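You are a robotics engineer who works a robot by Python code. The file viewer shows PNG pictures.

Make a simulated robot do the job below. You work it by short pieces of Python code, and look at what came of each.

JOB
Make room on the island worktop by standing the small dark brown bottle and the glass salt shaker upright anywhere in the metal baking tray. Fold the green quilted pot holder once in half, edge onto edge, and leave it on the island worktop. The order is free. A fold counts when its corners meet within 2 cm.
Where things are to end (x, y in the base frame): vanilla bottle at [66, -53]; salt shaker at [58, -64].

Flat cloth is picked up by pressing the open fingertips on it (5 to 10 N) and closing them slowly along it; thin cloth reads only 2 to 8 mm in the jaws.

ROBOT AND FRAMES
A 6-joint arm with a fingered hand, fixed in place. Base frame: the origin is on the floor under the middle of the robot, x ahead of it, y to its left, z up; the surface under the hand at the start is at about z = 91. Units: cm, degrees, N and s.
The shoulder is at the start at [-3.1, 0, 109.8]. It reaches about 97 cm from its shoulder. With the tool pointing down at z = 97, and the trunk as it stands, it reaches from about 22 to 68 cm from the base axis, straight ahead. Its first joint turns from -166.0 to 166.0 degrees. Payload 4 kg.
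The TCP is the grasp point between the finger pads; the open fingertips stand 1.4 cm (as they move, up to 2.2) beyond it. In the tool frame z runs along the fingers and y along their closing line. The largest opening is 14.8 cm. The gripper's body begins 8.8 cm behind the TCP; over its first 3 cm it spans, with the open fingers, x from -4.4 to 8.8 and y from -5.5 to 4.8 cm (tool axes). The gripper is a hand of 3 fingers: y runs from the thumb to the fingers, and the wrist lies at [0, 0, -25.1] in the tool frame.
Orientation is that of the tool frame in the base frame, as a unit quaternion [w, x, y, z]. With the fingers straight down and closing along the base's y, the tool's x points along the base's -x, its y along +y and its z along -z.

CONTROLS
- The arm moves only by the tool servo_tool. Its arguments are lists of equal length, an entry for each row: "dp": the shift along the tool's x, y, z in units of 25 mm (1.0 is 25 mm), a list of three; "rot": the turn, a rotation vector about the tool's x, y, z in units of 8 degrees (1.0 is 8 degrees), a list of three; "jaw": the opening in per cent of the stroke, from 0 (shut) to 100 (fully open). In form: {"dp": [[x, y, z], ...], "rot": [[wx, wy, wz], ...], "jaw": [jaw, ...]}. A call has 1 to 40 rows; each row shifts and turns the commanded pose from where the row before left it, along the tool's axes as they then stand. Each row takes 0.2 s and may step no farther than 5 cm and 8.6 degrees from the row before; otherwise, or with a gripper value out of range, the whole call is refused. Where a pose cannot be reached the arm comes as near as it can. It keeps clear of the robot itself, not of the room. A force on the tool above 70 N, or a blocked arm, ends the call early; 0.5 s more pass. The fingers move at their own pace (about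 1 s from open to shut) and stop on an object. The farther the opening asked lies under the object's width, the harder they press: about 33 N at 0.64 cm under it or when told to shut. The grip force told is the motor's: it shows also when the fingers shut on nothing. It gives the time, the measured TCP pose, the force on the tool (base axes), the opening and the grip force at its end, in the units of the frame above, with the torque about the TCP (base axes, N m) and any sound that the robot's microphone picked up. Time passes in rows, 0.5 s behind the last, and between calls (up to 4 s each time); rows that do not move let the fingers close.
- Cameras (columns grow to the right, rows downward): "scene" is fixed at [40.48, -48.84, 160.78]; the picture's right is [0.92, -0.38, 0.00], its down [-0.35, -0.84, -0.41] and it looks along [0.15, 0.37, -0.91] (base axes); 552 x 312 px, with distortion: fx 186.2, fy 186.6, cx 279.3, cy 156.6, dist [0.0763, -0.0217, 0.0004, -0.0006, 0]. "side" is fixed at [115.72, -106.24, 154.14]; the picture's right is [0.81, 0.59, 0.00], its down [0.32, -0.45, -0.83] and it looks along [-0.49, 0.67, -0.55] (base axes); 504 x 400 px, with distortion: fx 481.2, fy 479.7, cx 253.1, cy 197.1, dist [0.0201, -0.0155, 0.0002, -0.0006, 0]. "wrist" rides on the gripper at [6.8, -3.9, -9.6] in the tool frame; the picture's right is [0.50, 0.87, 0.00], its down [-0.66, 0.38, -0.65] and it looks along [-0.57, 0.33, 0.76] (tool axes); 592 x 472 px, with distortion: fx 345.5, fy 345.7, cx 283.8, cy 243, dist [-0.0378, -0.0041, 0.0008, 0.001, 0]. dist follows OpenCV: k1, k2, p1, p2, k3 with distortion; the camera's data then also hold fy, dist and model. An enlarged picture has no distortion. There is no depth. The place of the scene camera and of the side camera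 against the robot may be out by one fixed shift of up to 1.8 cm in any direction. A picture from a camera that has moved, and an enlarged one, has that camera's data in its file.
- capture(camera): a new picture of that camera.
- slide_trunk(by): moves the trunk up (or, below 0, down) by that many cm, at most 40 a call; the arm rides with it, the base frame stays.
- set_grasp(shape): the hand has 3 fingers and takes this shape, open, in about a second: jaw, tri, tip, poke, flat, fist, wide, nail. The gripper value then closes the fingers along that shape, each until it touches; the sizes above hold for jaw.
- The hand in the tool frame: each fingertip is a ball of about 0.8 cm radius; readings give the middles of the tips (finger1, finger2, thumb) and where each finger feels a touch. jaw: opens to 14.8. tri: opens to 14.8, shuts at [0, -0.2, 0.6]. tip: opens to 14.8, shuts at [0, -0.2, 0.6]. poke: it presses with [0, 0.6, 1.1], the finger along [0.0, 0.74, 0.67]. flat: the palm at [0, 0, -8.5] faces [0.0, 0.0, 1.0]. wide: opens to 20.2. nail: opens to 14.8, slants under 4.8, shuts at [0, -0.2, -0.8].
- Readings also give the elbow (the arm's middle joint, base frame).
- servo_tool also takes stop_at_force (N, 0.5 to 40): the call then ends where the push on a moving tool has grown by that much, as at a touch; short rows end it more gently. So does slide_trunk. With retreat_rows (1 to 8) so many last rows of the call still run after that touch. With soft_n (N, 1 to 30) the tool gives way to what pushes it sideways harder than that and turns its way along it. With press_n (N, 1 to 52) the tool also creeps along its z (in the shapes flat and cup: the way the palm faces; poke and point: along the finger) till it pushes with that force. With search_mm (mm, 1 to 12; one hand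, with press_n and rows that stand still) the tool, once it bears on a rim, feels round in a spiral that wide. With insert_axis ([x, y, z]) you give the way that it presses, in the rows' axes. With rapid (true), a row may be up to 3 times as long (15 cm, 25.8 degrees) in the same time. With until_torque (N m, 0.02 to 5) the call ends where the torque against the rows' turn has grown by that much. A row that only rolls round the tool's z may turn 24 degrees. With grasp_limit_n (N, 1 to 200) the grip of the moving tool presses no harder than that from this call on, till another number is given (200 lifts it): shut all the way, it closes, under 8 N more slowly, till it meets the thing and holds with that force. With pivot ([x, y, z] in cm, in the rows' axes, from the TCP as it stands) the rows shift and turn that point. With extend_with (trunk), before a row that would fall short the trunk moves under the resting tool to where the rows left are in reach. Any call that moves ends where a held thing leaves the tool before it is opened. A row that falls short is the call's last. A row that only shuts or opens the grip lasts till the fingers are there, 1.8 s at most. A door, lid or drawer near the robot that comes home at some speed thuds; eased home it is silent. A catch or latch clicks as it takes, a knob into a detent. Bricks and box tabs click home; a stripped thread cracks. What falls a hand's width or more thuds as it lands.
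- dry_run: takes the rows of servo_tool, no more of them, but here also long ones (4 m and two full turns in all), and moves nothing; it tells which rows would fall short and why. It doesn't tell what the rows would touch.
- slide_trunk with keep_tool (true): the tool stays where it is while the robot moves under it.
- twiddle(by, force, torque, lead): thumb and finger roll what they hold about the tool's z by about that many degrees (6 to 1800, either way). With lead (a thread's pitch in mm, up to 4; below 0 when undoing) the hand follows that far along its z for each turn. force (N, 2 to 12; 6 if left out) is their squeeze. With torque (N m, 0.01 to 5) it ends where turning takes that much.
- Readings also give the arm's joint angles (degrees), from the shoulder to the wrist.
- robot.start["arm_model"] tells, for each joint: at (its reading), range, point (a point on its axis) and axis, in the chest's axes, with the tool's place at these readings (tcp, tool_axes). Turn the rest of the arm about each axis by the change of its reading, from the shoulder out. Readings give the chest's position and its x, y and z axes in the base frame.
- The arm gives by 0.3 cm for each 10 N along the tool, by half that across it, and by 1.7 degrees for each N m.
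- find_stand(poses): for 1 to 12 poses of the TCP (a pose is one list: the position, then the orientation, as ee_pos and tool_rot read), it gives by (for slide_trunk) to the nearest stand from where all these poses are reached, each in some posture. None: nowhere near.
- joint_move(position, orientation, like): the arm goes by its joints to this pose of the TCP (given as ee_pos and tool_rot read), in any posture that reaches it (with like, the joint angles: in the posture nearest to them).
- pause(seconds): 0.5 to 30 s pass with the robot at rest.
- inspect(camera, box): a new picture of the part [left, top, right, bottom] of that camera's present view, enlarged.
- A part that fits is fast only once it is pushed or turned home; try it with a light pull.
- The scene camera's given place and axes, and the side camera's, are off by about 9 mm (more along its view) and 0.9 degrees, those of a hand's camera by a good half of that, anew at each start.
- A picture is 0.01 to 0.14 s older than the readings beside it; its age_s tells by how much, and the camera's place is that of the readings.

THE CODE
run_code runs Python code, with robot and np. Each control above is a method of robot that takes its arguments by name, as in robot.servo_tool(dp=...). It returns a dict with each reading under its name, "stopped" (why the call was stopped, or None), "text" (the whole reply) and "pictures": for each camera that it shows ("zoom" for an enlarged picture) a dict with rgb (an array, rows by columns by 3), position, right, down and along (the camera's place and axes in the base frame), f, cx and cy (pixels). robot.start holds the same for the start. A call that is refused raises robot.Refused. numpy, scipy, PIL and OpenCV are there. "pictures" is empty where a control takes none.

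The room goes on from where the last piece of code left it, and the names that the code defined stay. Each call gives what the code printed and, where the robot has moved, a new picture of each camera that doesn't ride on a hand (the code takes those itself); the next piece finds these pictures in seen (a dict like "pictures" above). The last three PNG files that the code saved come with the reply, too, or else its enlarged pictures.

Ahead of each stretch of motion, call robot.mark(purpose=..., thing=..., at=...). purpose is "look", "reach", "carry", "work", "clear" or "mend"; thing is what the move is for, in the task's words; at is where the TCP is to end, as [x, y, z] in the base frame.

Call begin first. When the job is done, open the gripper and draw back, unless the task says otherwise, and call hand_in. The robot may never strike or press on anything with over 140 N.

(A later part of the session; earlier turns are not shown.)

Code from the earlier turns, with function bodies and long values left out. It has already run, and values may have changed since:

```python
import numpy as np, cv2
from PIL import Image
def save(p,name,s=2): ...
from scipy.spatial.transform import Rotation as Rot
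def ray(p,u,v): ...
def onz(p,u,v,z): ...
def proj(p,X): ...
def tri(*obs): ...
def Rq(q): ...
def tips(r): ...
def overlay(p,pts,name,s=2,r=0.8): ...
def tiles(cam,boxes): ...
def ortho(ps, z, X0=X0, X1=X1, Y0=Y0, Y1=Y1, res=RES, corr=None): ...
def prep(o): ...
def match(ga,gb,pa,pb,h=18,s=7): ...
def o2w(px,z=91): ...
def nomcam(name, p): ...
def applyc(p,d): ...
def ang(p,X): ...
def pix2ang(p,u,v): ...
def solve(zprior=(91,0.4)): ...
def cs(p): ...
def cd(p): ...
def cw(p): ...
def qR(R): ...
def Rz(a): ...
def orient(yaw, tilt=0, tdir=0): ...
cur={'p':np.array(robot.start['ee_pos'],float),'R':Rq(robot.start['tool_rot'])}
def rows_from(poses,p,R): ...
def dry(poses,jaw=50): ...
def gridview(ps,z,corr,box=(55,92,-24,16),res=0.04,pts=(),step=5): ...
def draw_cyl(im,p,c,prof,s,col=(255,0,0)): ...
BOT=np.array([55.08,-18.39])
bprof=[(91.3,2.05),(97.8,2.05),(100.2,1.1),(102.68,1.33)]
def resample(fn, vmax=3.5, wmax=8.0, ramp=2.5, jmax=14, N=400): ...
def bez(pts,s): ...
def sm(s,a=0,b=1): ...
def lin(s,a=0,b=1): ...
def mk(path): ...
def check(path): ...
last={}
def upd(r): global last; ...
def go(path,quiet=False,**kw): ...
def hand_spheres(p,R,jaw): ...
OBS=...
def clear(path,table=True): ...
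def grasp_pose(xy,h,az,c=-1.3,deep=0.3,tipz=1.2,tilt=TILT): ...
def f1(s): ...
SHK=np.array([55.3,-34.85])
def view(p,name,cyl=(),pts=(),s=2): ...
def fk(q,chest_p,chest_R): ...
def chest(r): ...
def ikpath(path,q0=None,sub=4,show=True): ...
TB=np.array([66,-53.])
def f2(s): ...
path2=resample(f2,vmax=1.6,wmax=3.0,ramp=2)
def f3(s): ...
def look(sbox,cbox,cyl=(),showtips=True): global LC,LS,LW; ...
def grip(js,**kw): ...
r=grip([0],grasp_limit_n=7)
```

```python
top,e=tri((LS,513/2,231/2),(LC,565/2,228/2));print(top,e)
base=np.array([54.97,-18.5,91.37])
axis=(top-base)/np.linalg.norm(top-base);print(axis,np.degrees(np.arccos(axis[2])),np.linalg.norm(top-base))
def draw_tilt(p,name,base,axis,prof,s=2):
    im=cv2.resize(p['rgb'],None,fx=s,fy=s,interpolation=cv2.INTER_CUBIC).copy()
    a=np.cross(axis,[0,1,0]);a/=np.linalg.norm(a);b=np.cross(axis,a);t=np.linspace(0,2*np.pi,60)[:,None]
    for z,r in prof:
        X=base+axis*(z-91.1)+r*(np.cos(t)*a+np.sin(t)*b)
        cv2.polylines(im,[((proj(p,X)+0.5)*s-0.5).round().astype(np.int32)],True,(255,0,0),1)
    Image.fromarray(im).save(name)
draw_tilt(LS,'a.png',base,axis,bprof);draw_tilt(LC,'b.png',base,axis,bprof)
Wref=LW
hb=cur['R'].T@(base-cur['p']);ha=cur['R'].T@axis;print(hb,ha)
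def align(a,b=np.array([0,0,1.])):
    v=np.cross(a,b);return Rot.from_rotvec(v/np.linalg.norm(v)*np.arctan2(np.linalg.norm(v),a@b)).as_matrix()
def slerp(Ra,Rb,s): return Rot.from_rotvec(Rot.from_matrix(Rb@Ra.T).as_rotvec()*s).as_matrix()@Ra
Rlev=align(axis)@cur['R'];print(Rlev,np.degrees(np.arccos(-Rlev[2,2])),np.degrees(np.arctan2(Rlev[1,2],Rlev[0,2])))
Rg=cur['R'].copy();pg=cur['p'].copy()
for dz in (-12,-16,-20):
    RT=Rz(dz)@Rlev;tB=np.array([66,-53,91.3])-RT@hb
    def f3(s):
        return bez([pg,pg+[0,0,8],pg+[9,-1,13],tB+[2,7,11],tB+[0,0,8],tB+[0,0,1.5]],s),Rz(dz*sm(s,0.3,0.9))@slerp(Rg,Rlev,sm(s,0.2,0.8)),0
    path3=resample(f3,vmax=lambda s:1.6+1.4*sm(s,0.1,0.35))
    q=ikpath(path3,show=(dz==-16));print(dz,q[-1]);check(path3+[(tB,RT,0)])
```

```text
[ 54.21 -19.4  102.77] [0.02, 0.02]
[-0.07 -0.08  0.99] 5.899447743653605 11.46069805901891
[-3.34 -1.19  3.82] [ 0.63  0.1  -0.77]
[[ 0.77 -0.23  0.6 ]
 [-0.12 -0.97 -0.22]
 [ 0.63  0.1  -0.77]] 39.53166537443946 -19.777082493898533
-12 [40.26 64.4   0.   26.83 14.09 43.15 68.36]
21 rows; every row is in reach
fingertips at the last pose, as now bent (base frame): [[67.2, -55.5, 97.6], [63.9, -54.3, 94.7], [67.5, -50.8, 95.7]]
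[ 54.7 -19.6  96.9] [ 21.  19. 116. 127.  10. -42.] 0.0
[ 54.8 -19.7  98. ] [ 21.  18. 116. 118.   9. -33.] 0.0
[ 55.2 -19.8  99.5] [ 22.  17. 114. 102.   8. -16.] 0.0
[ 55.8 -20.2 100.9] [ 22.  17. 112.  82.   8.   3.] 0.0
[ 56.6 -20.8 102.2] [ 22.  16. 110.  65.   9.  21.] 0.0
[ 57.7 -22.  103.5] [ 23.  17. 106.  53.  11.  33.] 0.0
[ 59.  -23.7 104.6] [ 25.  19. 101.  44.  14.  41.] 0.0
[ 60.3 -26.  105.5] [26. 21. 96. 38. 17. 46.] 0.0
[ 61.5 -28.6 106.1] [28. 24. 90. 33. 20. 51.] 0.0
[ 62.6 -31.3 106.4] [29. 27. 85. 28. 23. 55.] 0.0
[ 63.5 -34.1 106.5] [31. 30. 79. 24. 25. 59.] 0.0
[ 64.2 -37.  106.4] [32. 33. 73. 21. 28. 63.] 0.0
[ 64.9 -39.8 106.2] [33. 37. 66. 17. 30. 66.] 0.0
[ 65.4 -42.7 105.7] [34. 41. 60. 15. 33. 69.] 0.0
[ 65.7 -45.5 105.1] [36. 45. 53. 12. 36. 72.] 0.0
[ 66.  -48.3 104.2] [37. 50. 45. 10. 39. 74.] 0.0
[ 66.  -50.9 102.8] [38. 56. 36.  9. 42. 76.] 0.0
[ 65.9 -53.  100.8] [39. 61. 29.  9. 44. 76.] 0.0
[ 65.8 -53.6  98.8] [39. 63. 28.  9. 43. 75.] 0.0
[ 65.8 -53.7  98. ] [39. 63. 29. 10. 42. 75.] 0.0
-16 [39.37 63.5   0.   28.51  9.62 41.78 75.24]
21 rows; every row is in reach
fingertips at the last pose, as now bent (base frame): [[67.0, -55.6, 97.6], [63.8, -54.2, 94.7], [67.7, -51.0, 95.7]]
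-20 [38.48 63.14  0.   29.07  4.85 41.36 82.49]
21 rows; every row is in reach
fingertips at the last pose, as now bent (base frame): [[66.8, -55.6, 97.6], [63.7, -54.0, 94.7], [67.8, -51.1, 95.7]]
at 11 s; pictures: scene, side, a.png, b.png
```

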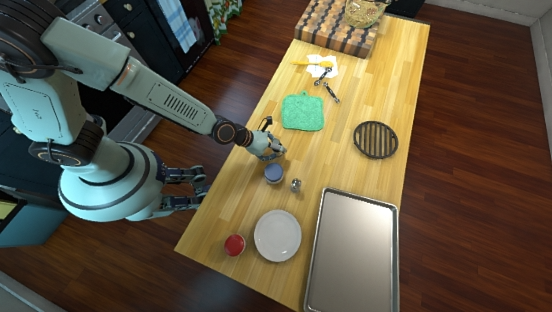

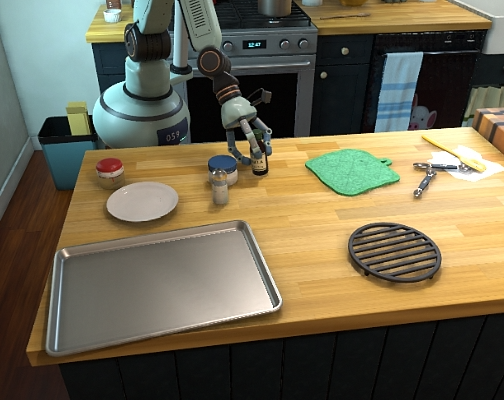

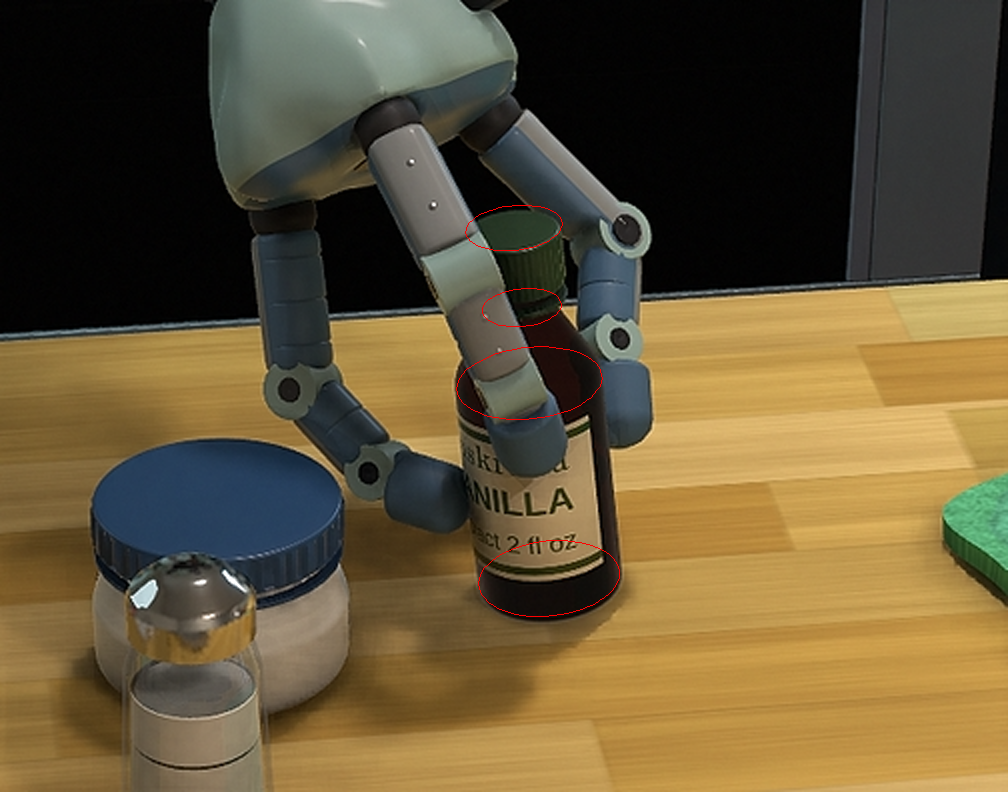

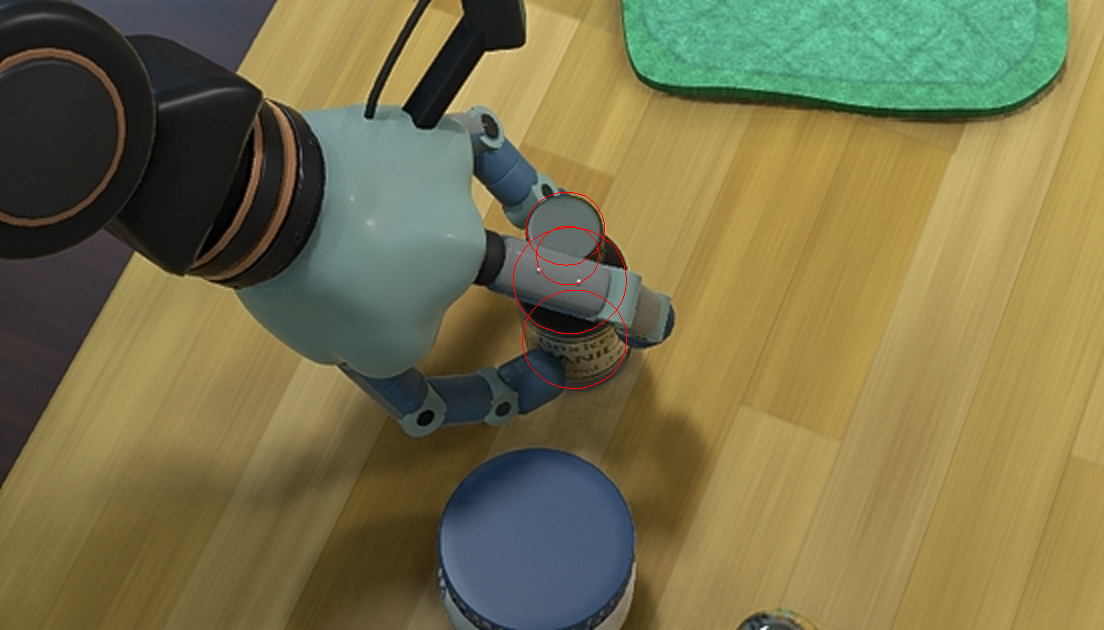

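```python
dz=-17
RT=Rz(dz)@Rlev;tB=np.array([66,-53,91.3])-RT@hb
path3=resample(f3,vmax=lambda s:1.6+1.4*sm(s,0.1,0.35))
robot.mark(purpose='carry',thing='small dark brown bottle',at=tB.round(1).tolist())
ft0=np.array(last['fingertips'])
r=go(path3[:3])
d=np.abs(np.array(r['fingertips'])-ft0).max();print('tip change',d)
if d<0.25 and r['stopped'] is None:
    r=go(path3[3:])
    look([130,190,270,300],[290,190,400,265],[(TB,[(z+1.7,r_) for z,r_ in bprof])],False)
else:
    look([200,105,310,195],[230,120,320,180],[],False)
```

```text
time_s: 12.4
ee_pos: [55.15, -19.75, 99.55]
tool_rot: [0.044, 0.927, -0.108, 0.356]
ft_force: [0.1, -0.6, -0.3]
torque: [-0.01, -0.01, 0.02]
finger_gap: 4.56
grasp_force: 7.4
shape: jaw
fingertips: [[2.11, 1.3, 0.47], [-2.29, 1.42, 0.49], [0.02, -3.12, 0.55]]
touch: [[1.7, 0.88, 0.11], [-2.11, 0.92, 0.69], [-0.03, -2.66, 0.62]]
joint angles: [21.5, 17.3, 0.0, 114.3, 103.2, 7.7, -17.2]
elbow: [15.71, -5.62, 141.91]
joints allow a turn about the tool's z of: [190.0, -160.0]
trunk travel left (down, up): [-25.0, 6.7]
chest position: [-5.88, -0.06, 110.36]
chest axes: [[0.988, 0.0, -0.1542], [0.0, 1.0, 0.0001], [0.1542, -0.0001, 0.988]]
err [-0.02  0.06  0.03] 0.22 stopped None
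tip change 0.1200000000000001
time_s: 16.3
ee_pos: [65.99, -53.64, 97.77]
tool_rot: [0.128, 0.913, -0.226, 0.313]
ft_force: [0.4, 0.2, -0.9]
torque: [-0.04, 0.06, 0.01]
finger_gap: 4.49
grasp_force: 6.1
shape: jaw
fingertips: [[2.11, 1.3, 0.47], [-2.29, 1.42, 0.49], [0.02, -3.12, 0.55]]
touch: [[1.79, 0.98, 0.23], [-2.0, 0.93, 0.72], [0.01, -2.47, 0.63]]
joint angles: [39.2, 64.6, 0.0, 26.3, 9.0, 42.9, 76.6]
elbow: [26.0, -22.25, 117.86]
joints allow a turn about the tool's z of: [90.0, -250.0]
trunk travel left (down, up): [-25.0, 6.7]
chest position: [-5.89, -0.06, 110.36]
chest axes: [[0.9881, 0.0, -0.154], [0.0, 1.0, 0.0001], [0.154, -0.0001, 0.9881]]
err [ 0.19  0.05 -0.19] 0.45 stopped None
at 16 s; pictures: scene, side, a.png, b.png, c.png
```

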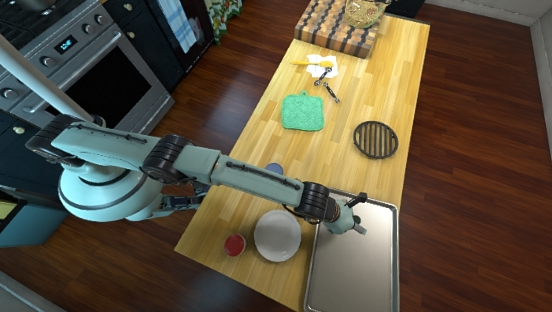

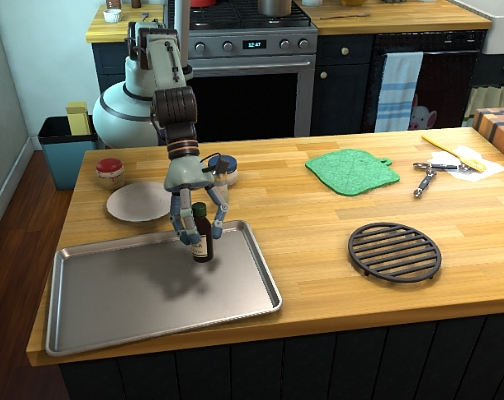

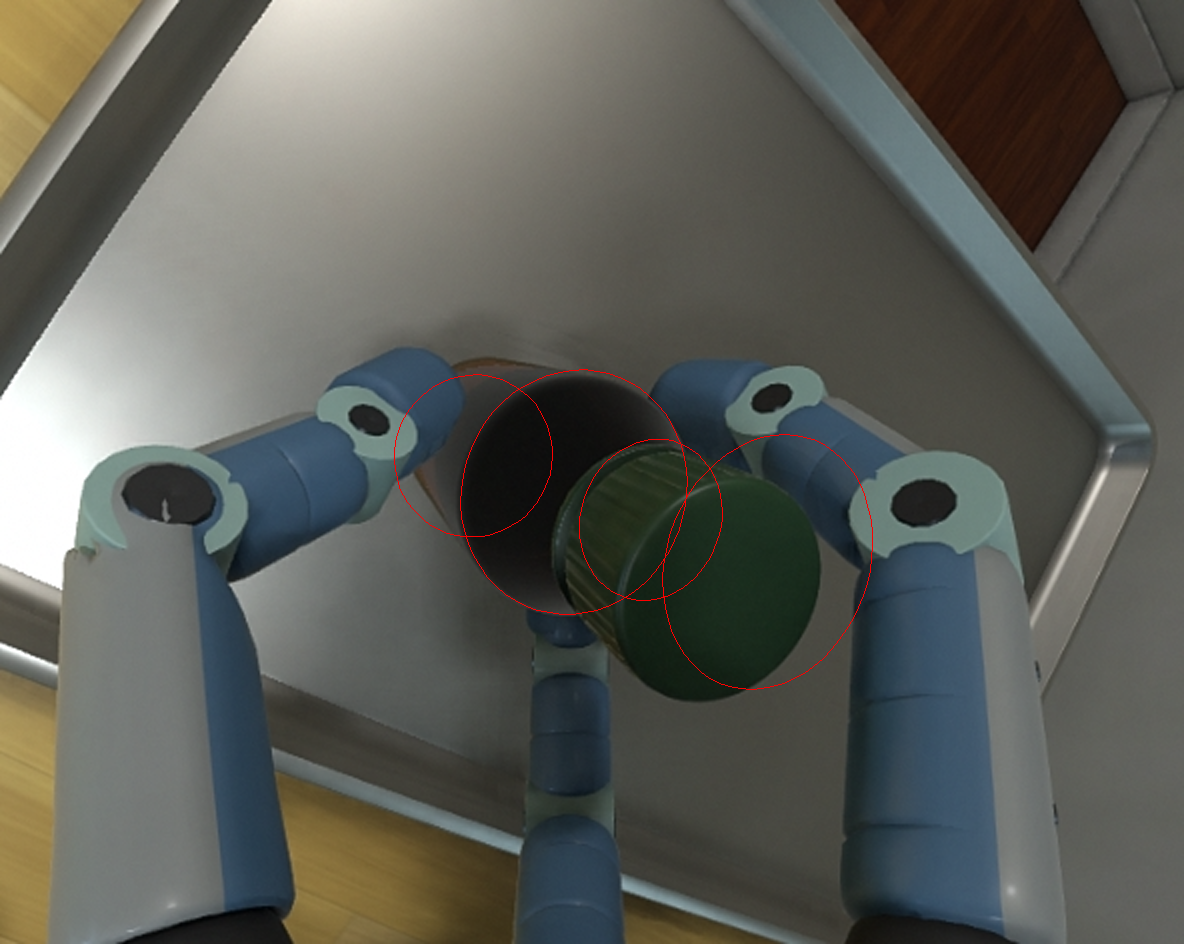

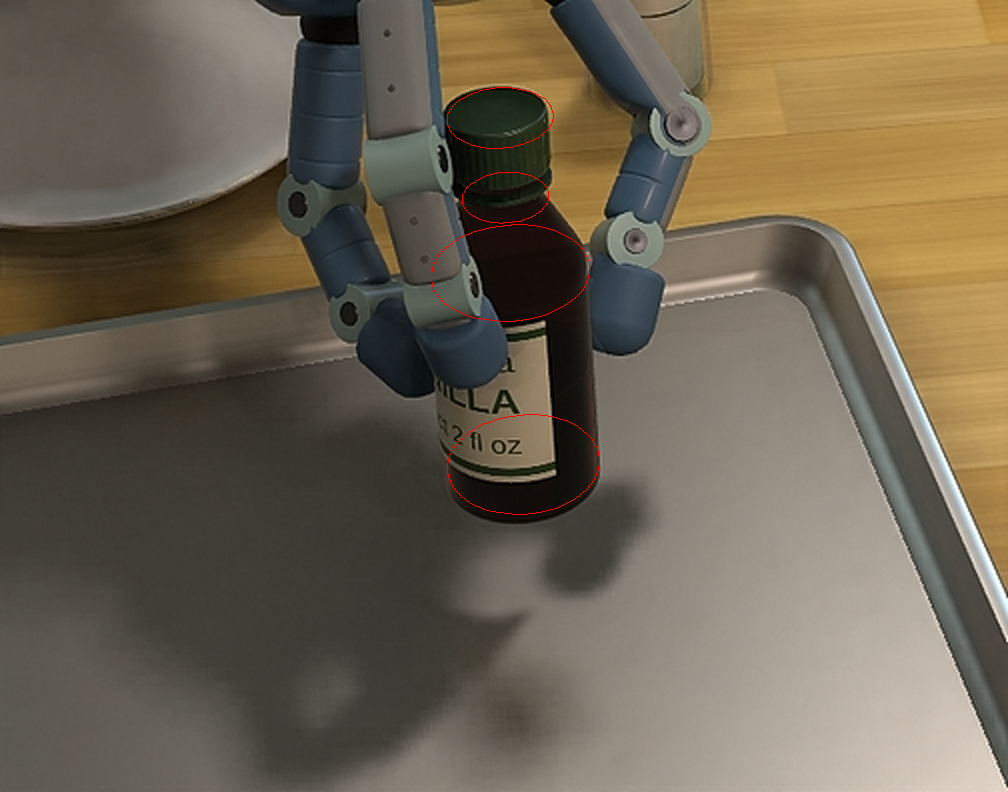

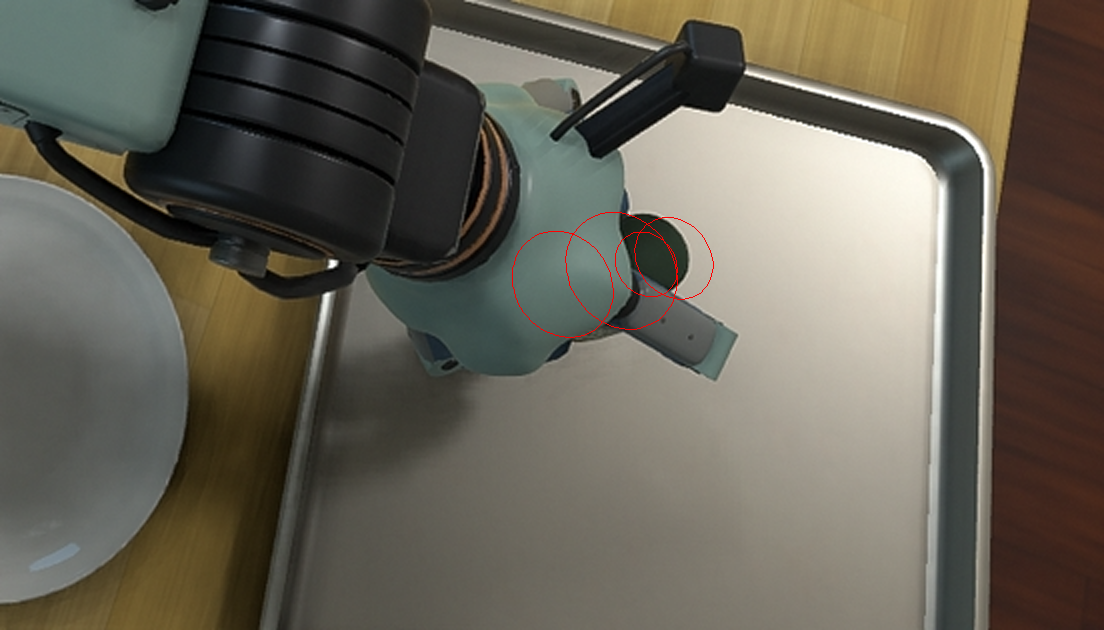

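```python
top,e=tri((LS,497/2,116/2),(LC,649/2,254/2));print(top,e)
o,rr=ray(LS,525/2,471/2)
ts=np.linspace(80,120,4001);X=o+ts[:,None]*rr;X=X[X[:,2]<96];b=X[np.argmin(abs(np.linalg.norm(X-top,axis=1)-11.38))]
axis=(top-b)/np.linalg.norm(top-b);base=b-axis*0.2;print(base,axis,np.degrees(np.arccos(axis[2])))
draw_tilt(LS,'a.png',base,axis,bprof);draw_tilt(LW,'b.png',base,axis,bprof)
hb=cur['R'].T@(base-cur['p']);ha=cur['R'].T@axis;print(hb,ha)
for f in (0.4,0.6,1):
    RT=slerp(cur['R'],align(axis)@cur['R'],f);tB=np.array([65.9,-52.9,91.0])-RT@hb
    print(f,tB,np.degrees(np.arccos(-RT[2,2])));ikpath([(tB,RT,0)]);check([(tB,RT,0)])
```

```text
[ 65.49 -52.6  103.95] [0.04, 0.04]
[ 65.94 -52.87  92.38] [-0.04  0.02  1.  ] 2.608491127861202
[-3.68 -1.14  3.84] [ 0.59  0.09 -0.8 ]
0.4 [ 66.03 -53.72  96.38] 38.5122236104376
[ 66.  -53.7  96.4] [39. 67. 24.  8. 44. 77.] 0.0
1 rows; every row is in reach
fingertips at the last pose, as now bent (base frame): [[67.2, -55.7, 97.5], [63.9, -54.3, 94.7], [67.8, -51.2, 95.7]]
0.6 [ 66.07 -53.75  96.38] 37.99321840404172
[ 66.1 -53.7  96.4] [39. 69. 19.  8. 47. 78.] 0.0
1 rows; every row is in reach
fingertips at the last pose, as now bent (base frame): [[67.2, -55.7, 97.4], [64.0, -54.3, 94.7], [67.8, -51.2, 95.7]]
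1 [ 66.16 -53.8   96.36] 36.955400798546414
[ 66.2 -53.8  96.4] [39. 72. 12.  7. 52. 78.] 0.33
1 rows; would fall short: row 1 (row 1: the arm is stretched; short by 0.6 cm and 1.0 degrees; the last pose is in reach with the trunk moved by 5.0 cm; with extend_with the robot looks for a place from which the rows are in reach)
fingertips at the last pose, as now bent (base frame): [[67.3, -55.8, 97.4], [64.0, -54.3, 94.7], [67.9, -51.2, 95.7]]
at 16 s; pictures: scene, side, a.png, b.png
```

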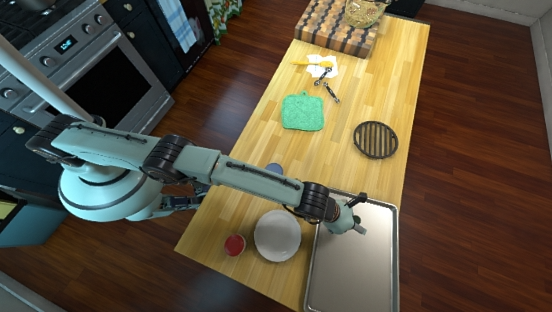

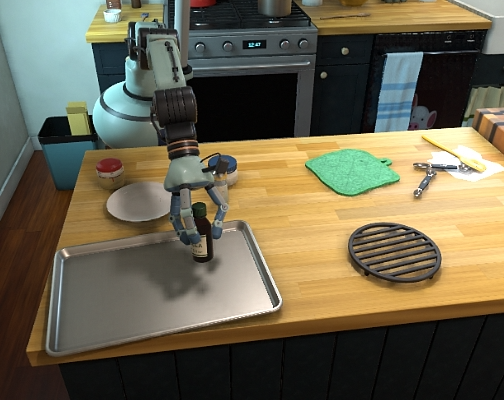

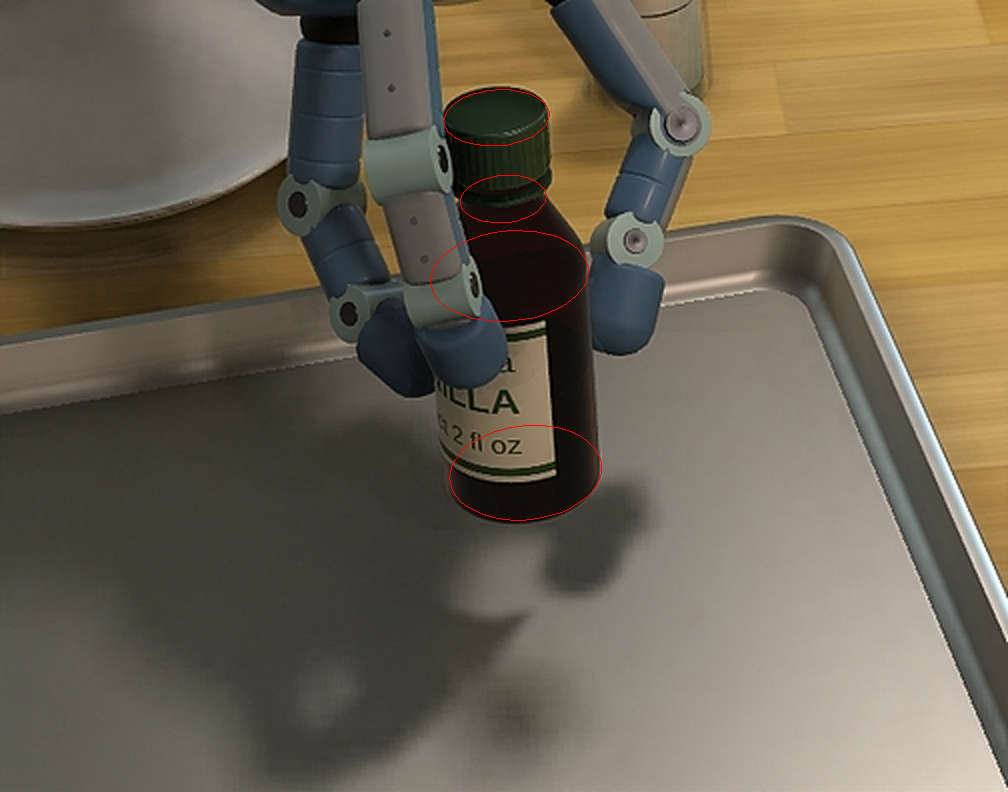

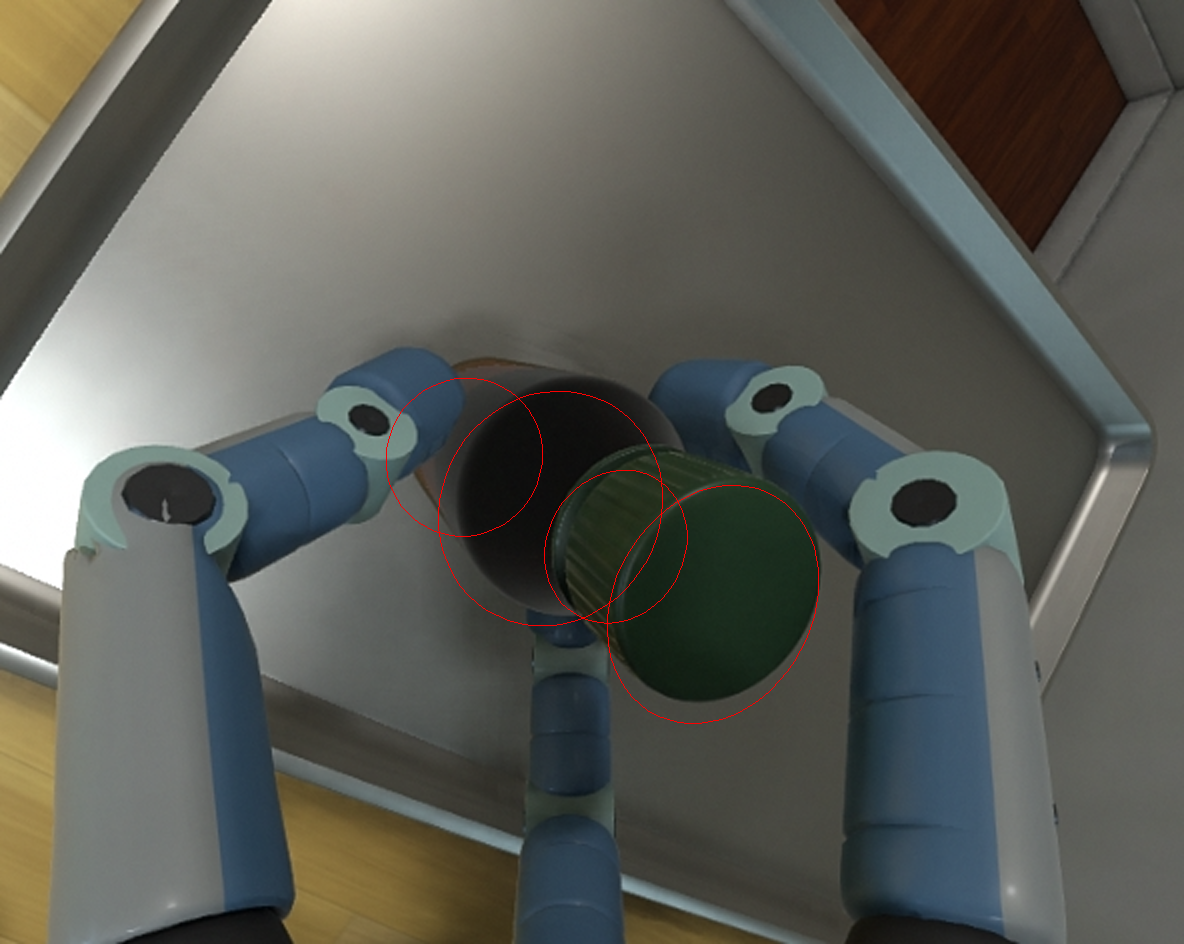

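```python
RT=slerp(cur['R'],align(axis)@cur['R'],0.5);tB=np.array([65.85,-52.85,90.8])-RT@hb
pa,Ra=cur['p'].copy(),cur['R'].copy()
path=[(pa+(tB-pa)*np.array([min(1,s*2),min(1,s*2),s]),slerp(Ra,RT,min(1,s*2)),0) for s in np.linspace(0,1,8)[1:]]
r=go(path,stop_at_force=3)
look([130,190,270,300],[290,190,400,265],[(TB,[(z+0.15,r_) for z,r_ in bprof])],False)
```

```text
time_s: 18.2
ee_pos: [66.01, -53.63, 96.78]
tool_rot: [0.125, 0.917, -0.226, 0.303]
ft_force: [-0.1, -1.1, 0.8]
torque: [-0.01, 0.04, -0.01]
finger_gap: 4.52
grasp_force: 6.9
shape: jaw
fingertips: [[2.31, 1.47, 0.43], [-2.1, 1.33, 0.44], [0.02, -3.12, 0.55]]
touch: [[1.82, 0.97, 0.26], [-2.17, 0.89, 0.83], [0.0, -2.51, 0.64]]
joint angles: [39.0, 68.0, 0.0, 20.4, 8.0, 46.4, 77.5]
elbow: [26.05, -22.57, 115.67]
joints allow a turn about the tool's z of: [90.0, -250.0]
trunk travel left (down, up): [-25.0, 6.7]
chest position: [-5.91, -0.04, 110.35]
chest axes: [[0.9881, 0.0, -0.1539], [0.0, 1.0, -0.0001], [0.1539, 0.0001, 0.9881]]
stopped in row 7: the force on the tool changed by as much as was asked; the commanded pose now lies on the row's line, as far along as the tool got
err [0.01 0.05 0.6 ] 0.07 stopped stopped in row 7: the force on the tool changed by as much as was asked; the commanded pose now lies on the row's line, as far along as the tool got
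at 18 s; pictures: scene, side, a.png, b.png, c.png
```

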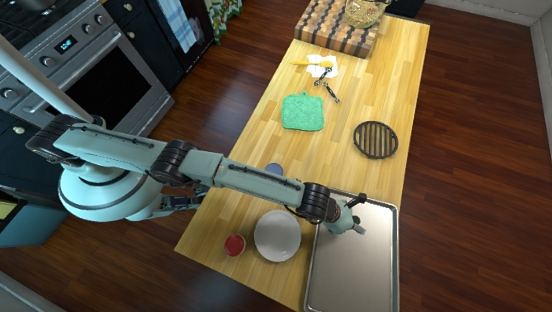

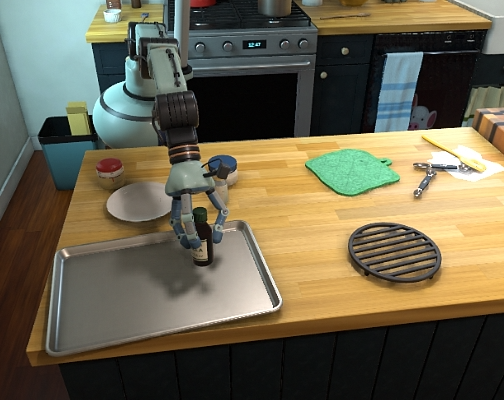

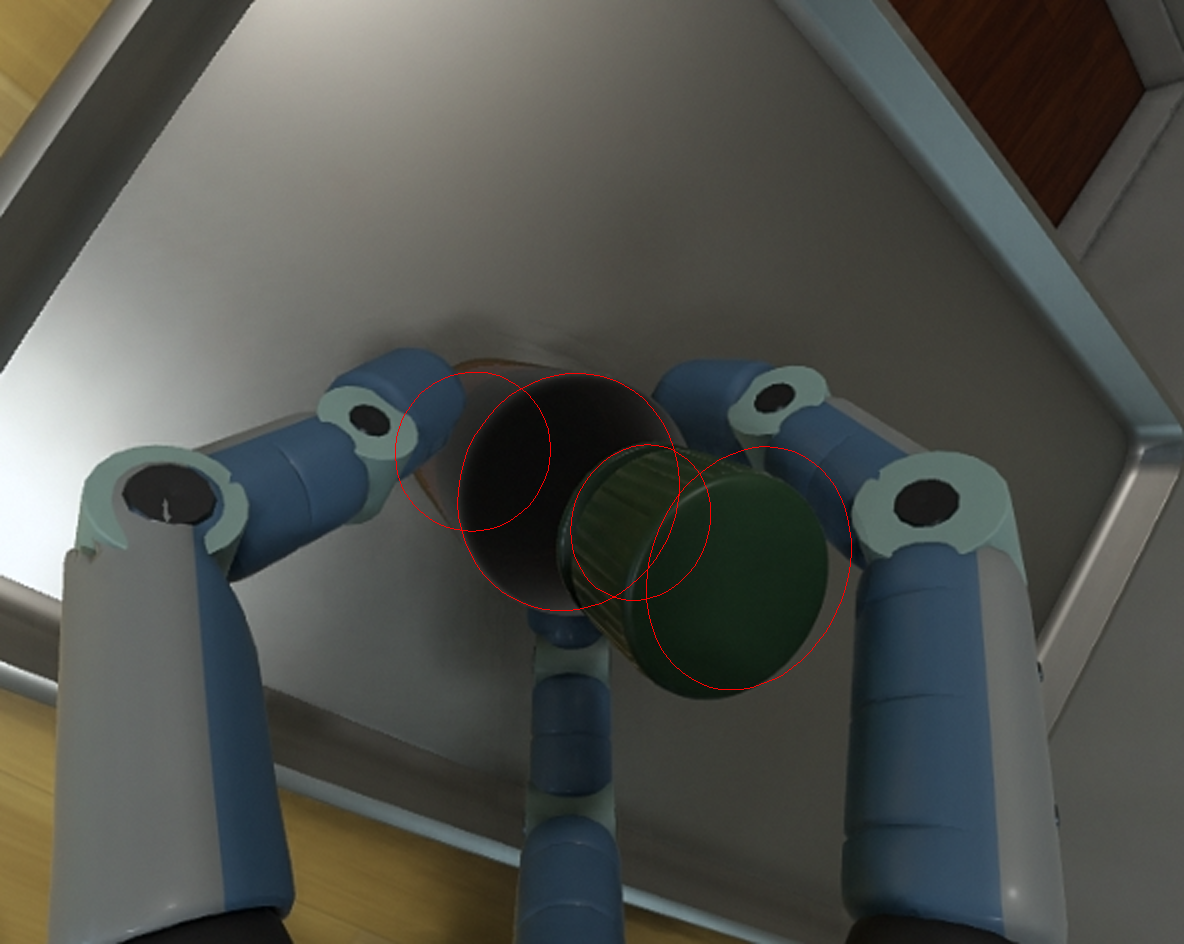

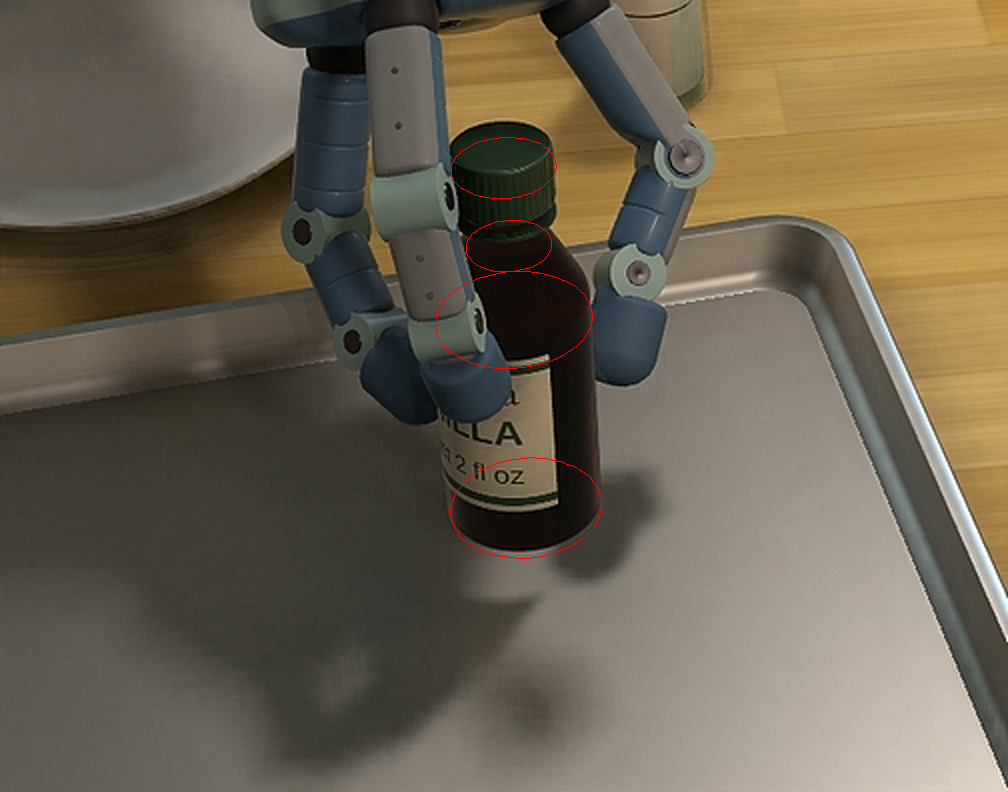

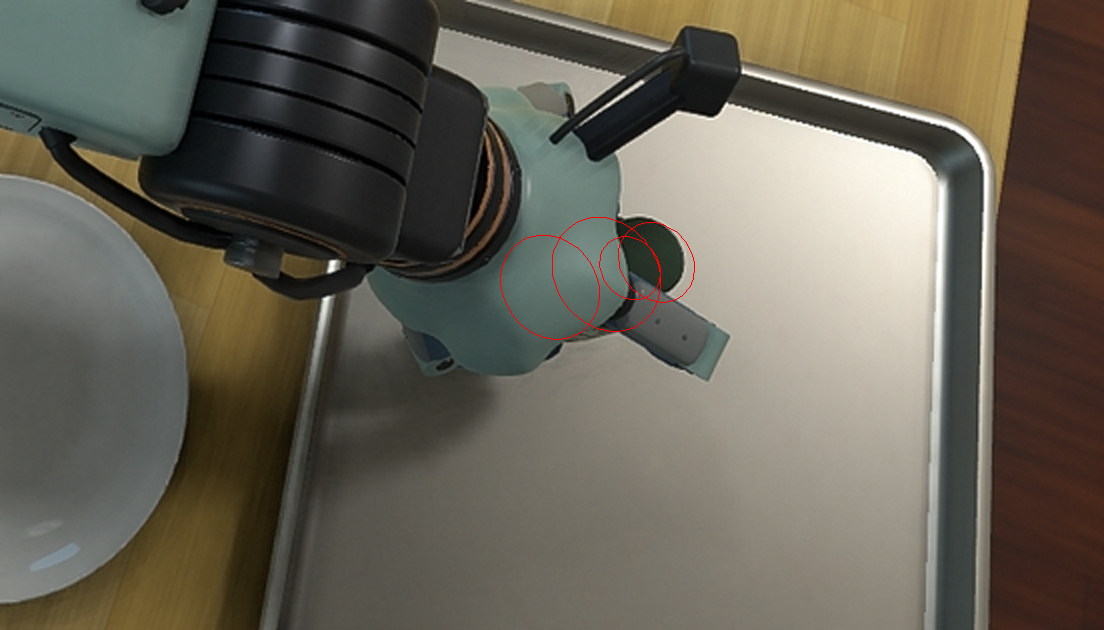

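```python
def hand_spheres(p,R,jaw):
    r=14.8*jaw/200+0.8;S=[]
    kn=np.interp(r,[0.8,3.2,5.2,8.2],[4.0,5.5,6.7,7.0])
    for a in (30,150,270):
        e=np.array([np.cos(np.radians(a)),np.sin(np.radians(a)),0])
        for rr,z,rad in [(r,0.6,1.0),(r+0.5,-1.2,1.1),((r+0.5+kn)/2,-2.6,1.1),(kn,-3.9,1.2),((kn+3.8)/2,-6.4,1.2),(3.8,-8.8,1.3)]:
            S.append((e*rr+[0,0,z],rad))
    S+=[(np.array([0,0,-12.5]),4.8),(np.array([7.3,-4.2,-10.4]),2.6),(np.array([0,0,-19]),5),(np.array([0,0,-25]),5.5)]
    return [(p+R@c,rad) for c,rad in S]
BT=np.array([65.85,-52.85]);OBS['bottle']=(BT,2.05,98.8);OBS['cap']=(BT,1.35,103.0)
azS=-19;TS=47
gS,RS=grasp_pose(SHK,95.6,azS,c=-0.6,deep=0.1,tipz=0.55,tilt=TS);preS=gS-RS[:,2]*7
pa,Ra=cur['p'].copy(),cur['R'].copy()
def f4(s): return bez([pa,pa-Ra[:,2]*12,pa-Ra[:,2]*15+[0,0,3],preS-RS[:,2]*3+[0,-1,7],preS-RS[:,2]*3,preS],s),slerp(Ra,RS,sm(s,0.15,0.9)),58+(50-58)*lin(s,0.5,0.9)
path4=resample(f4,vmax=3)
path5=resample(lambda s:(preS+(gS-preS)*s,RS,50),vmax=1.6,ramp=2)
qs=ikpath(path4+path5);check(path4+path5);clear([f4(s) for s in np.linspace(0,1,60)]);clear(path5)
tS,RTS=grasp_pose([58,-64],95.9,-42,c=-0.6,deep=0.1,tipz=0.55,tilt=TS-4)
def f6(s):
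    return bez([gS,gS+[0,0,7],gS+[2,-3,10],tS+[-3,5,10],tS+[0,0,7],tS+[0,0,1.5]],s),slerp(RS,RTS,sm(s,0.25,0.9)),22
path6=resample(f6,vmax=lambda s:1.6+1.4*sm(s,0.1,0.35))
_=ikpath(path6,qs[-1]);clear(path6)
```

```text
[ 65.6 -53.3  97.5] [39. 63. 29.  9. 43. 76.] 0.0
[ 64.6 -52.6  99.1] [39. 58. 38. 10. 39. 75.] 0.0
[ 63.1 -51.4 101.4] [40. 51. 47. 10. 37. 74.] 0.0
[ 61.6 -50.2 103.5] [40. 46. 54. 11. 35. 73.] 0.0
[ 60.  -48.6 105.4] [40. 40. 62. 13. 33. 71.] 0.0
[ 58.3 -46.8 106.9] [40. 35. 70. 16. 30. 68.] 0.0
[ 56.5 -44.6 107.7] [40. 29. 78. 22. 27. 61.] 0.0
[ 54.6 -42.4 108. ] [41. 25. 87. 30. 23. 53.] 0.0
[ 52.9 -40.1 107.8] [41. 21. 95. 42. 20. 40.] 0.0
[ 51.3 -37.8 107. ] [ 41.  18. 102.  58.  19.  23.] 0.0
[ 49.9 -35.6 105.6] [ 41.  16. 109.  78.  18.   2.] 0.0
[ 49.1 -33.9 103.4] [ 40.  16. 114.  97.  19. -18.] 0.0
[ 49.5 -33.5 101.5] [ 40.  18. 114. 106.  19. -27.] 0.0
[ 50.  -33.7 100.7] [ 39.  19. 114. 108.  19. -29.] 0.0
[ 50.4 -33.8 100.4] [ 39.  20. 113. 109.  19. -30.] 0.0
[ 51.3 -34.1  99.4] [ 38.  22. 112. 111.  19. -31.] 0.0
[ 52.4 -34.5  98.4] [ 38.  24. 110. 113.  19. -33.] 0.0
[ 53.5 -34.9  97.3] [ 37.  27. 107. 114.  18. -34.] 0.0
[ 54.4 -35.2  96.4] [ 37.  29. 106. 115.  18. -34.] 0.0
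[ 54.8 -35.3  96. ] [ 37.  29. 105. 116.  18. -35.] 0.0
20 rows; every row is in reach
fingertips at the last pose, as now bent (base frame): [[56.2, -37.2, 97.3], [53.2, -36.2, 94.1], [56.2, -32.5, 95.6]]
{'bottle': (1.2, 0), 'cap': (0.5, 6), 'shaker': (2.9, 59), 'jar': (2.8, 59), 'plate': (4.8, 59), 'table': (1.7, 0)}
{'bottle': (13.8, 5), 'cap': (14.5, 5), 'shaker': (0.2, 3), 'jar': (1.1, 4), 'plate': (2.3, 5), 'table': (0.6, 5)}
[ 54.8 -35.3  96.4] [ 37.  29. 105. 114.  18. -33.] 0.0
[ 54.9 -35.4  97.5] [ 37.  28. 104. 110.  17. -29.] 0.0
[ 55.  -35.7  99. ] [ 37.  27. 103. 103.  17. -22.] 0.0
[ 55.1 -36.4 100.3] [ 38.  26. 102.  95.  17. -14.] 0.0
[ 55.3 -37.6 101.7] [39. 26. 99. 86. 18. -6.] 0.0
[ 55.4 -39.6 102.9] [41. 27. 96. 78. 20.  2.] 0.0
[ 55.6 -42.1 103.7] [42. 28. 91. 70. 21. 11.] 0.0
[ 55.7 -44.9 104.3] [44. 31. 87. 62. 22. 20.] 0.0
[ 55.7 -47.7 104.6] [45. 33. 81. 54. 23. 29.] 0.0
[ 55.8 -50.6 104.6] [46. 36. 76. 47. 24. 38.] 0.0
[ 56.  -53.4 104.5] [47. 39. 70. 39. 25. 47.] 0.0
[ 56.1 -56.2 104.1] [48. 43. 63. 32. 27. 56.] 0.0
[ 56.4 -58.9 103.5] [48. 48. 55. 25. 30. 65.] 0.0
[ 56.7 -61.5 102.4] [49. 54. 45. 19. 33. 73.] 0.0
[ 57.1 -63.6 100.5] [49. 60. 35. 16. 37. 77.] 0.0
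[ 57.4 -64.2  98.6] [49. 63. 31. 16. 37. 77.] 0.0
[ 57.4 -64.3  97.8] [49. 64. 31. 16. 36. 77.] 0.0
{'bottle': (6.2, 16), 'cap': (5.8, 11), 'shaker': (-1.0, 0), 'jar': (1.6, 0), 'plate': (3.5, 0), 'table': (2.4, 0)}
at 18 s; pictures: scene, side
```

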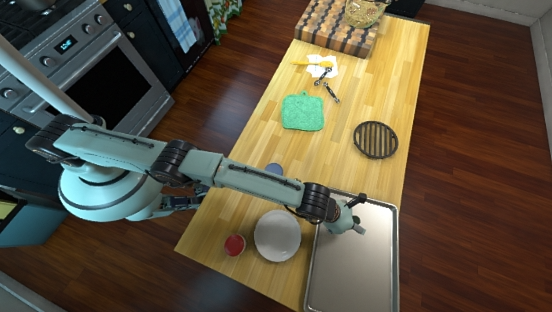

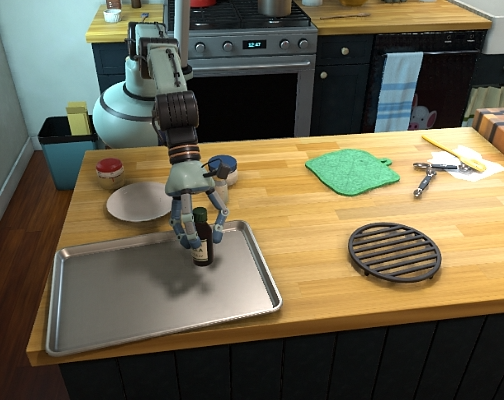

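```python
OBS['shaker']=(SHK,1.9,98.6);OBS['dome']=(SHK,1.0,99.7)
azS=-21
gS,RS=grasp_pose(SHK,95.7,azS,c=-0.6,deep=0.1,tipz=0.55,tilt=TS);preS=gS-RS[:,2]*7+RS[:,1]*0.3
side=Ra[:,1]
def f4(s): return bez([pa,pa-Ra[:,2]*12+side*2.0,pa-Ra[:,2]*15+[0,0,3]+side*1.5,preS-RS[:,2]*3+[0,-1,6],preS-RS[:,2]*3,preS],s),slerp(Ra,RS,sm(s,0.15,0.9)),66+(54-66)*lin(s,0.5,0.9)
path4=resample(f4,vmax=3)
path5=resample(lambda s:(preS+(gS-preS)*s,RS,54),vmax=1.6,ramp=2)
clear([f4(s) for s in np.linspace(0,1,60)]);clear(path5);check(path4+path5)
robot.mark(purpose='clear',thing='small dark brown bottle',at=(pa-Ra[:,2]*10).round(1).tolist())
r=grip([34,42,66])
look([130,190,270,300],[290,190,400,265],[(BT,[(z+0.3,r_) for z,r_ in bprof])],False)
```

```text
{'bottle': (1.7, 0), 'cap': (1.0, 0), 'shaker': (3.8, 59), 'jar': (2.9, 59), 'plate': (4.6, 59), 'dome': (3.8, 59), 'table': (1.5, 0)}
{'bottle': (13.6, 5), 'cap': (14.3, 5), 'shaker': (1.1, 3), 'jar': (1.3, 5), 'plate': (2.4, 5), 'dome': (1.5, 3), 'table': (0.5, 5)}
20 rows; every row is in reach
fingertips at the last pose, as now bent (base frame): [[56.1, -37.3, 97.4], [53.2, -36.1, 94.2], [56.3, -32.5, 95.7]]
time_s: 19.9
ee_pos: [66.03, -53.64, 96.76]
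tool_rot: [0.125, 0.917, -0.226, 0.303]
ft_force: [1.2, 0.2, 0.5]
mean force: [0.1, -0.02, 0.1]
torque: [0.01, 0.02, 0.0]
finger_gap: 9.58
grasp_force: 0.2
shape: jaw
fingertips: [[4.94, 2.79, 0.59], [-4.84, 2.78, 0.6], [0.02, -5.65, 0.57]]
joint angles: [39.0, 68.0, 0.0, 20.5, 8.0, 46.4, 77.5]
elbow: [26.05, -22.57, 115.67]
joints allow a turn about the tool's z of: [90.0, -250.0]
trunk travel left (down, up): [-25.0, 6.7]
chest position: [-5.9, -0.05, 110.36]
chest axes: [[0.9881, 0.0, -0.154], [0.0, 1.0, 0.0], [0.154, 0.0, 0.9881]]
at 20 s; pictures: scene, side, a.png, b.png, c.png
```

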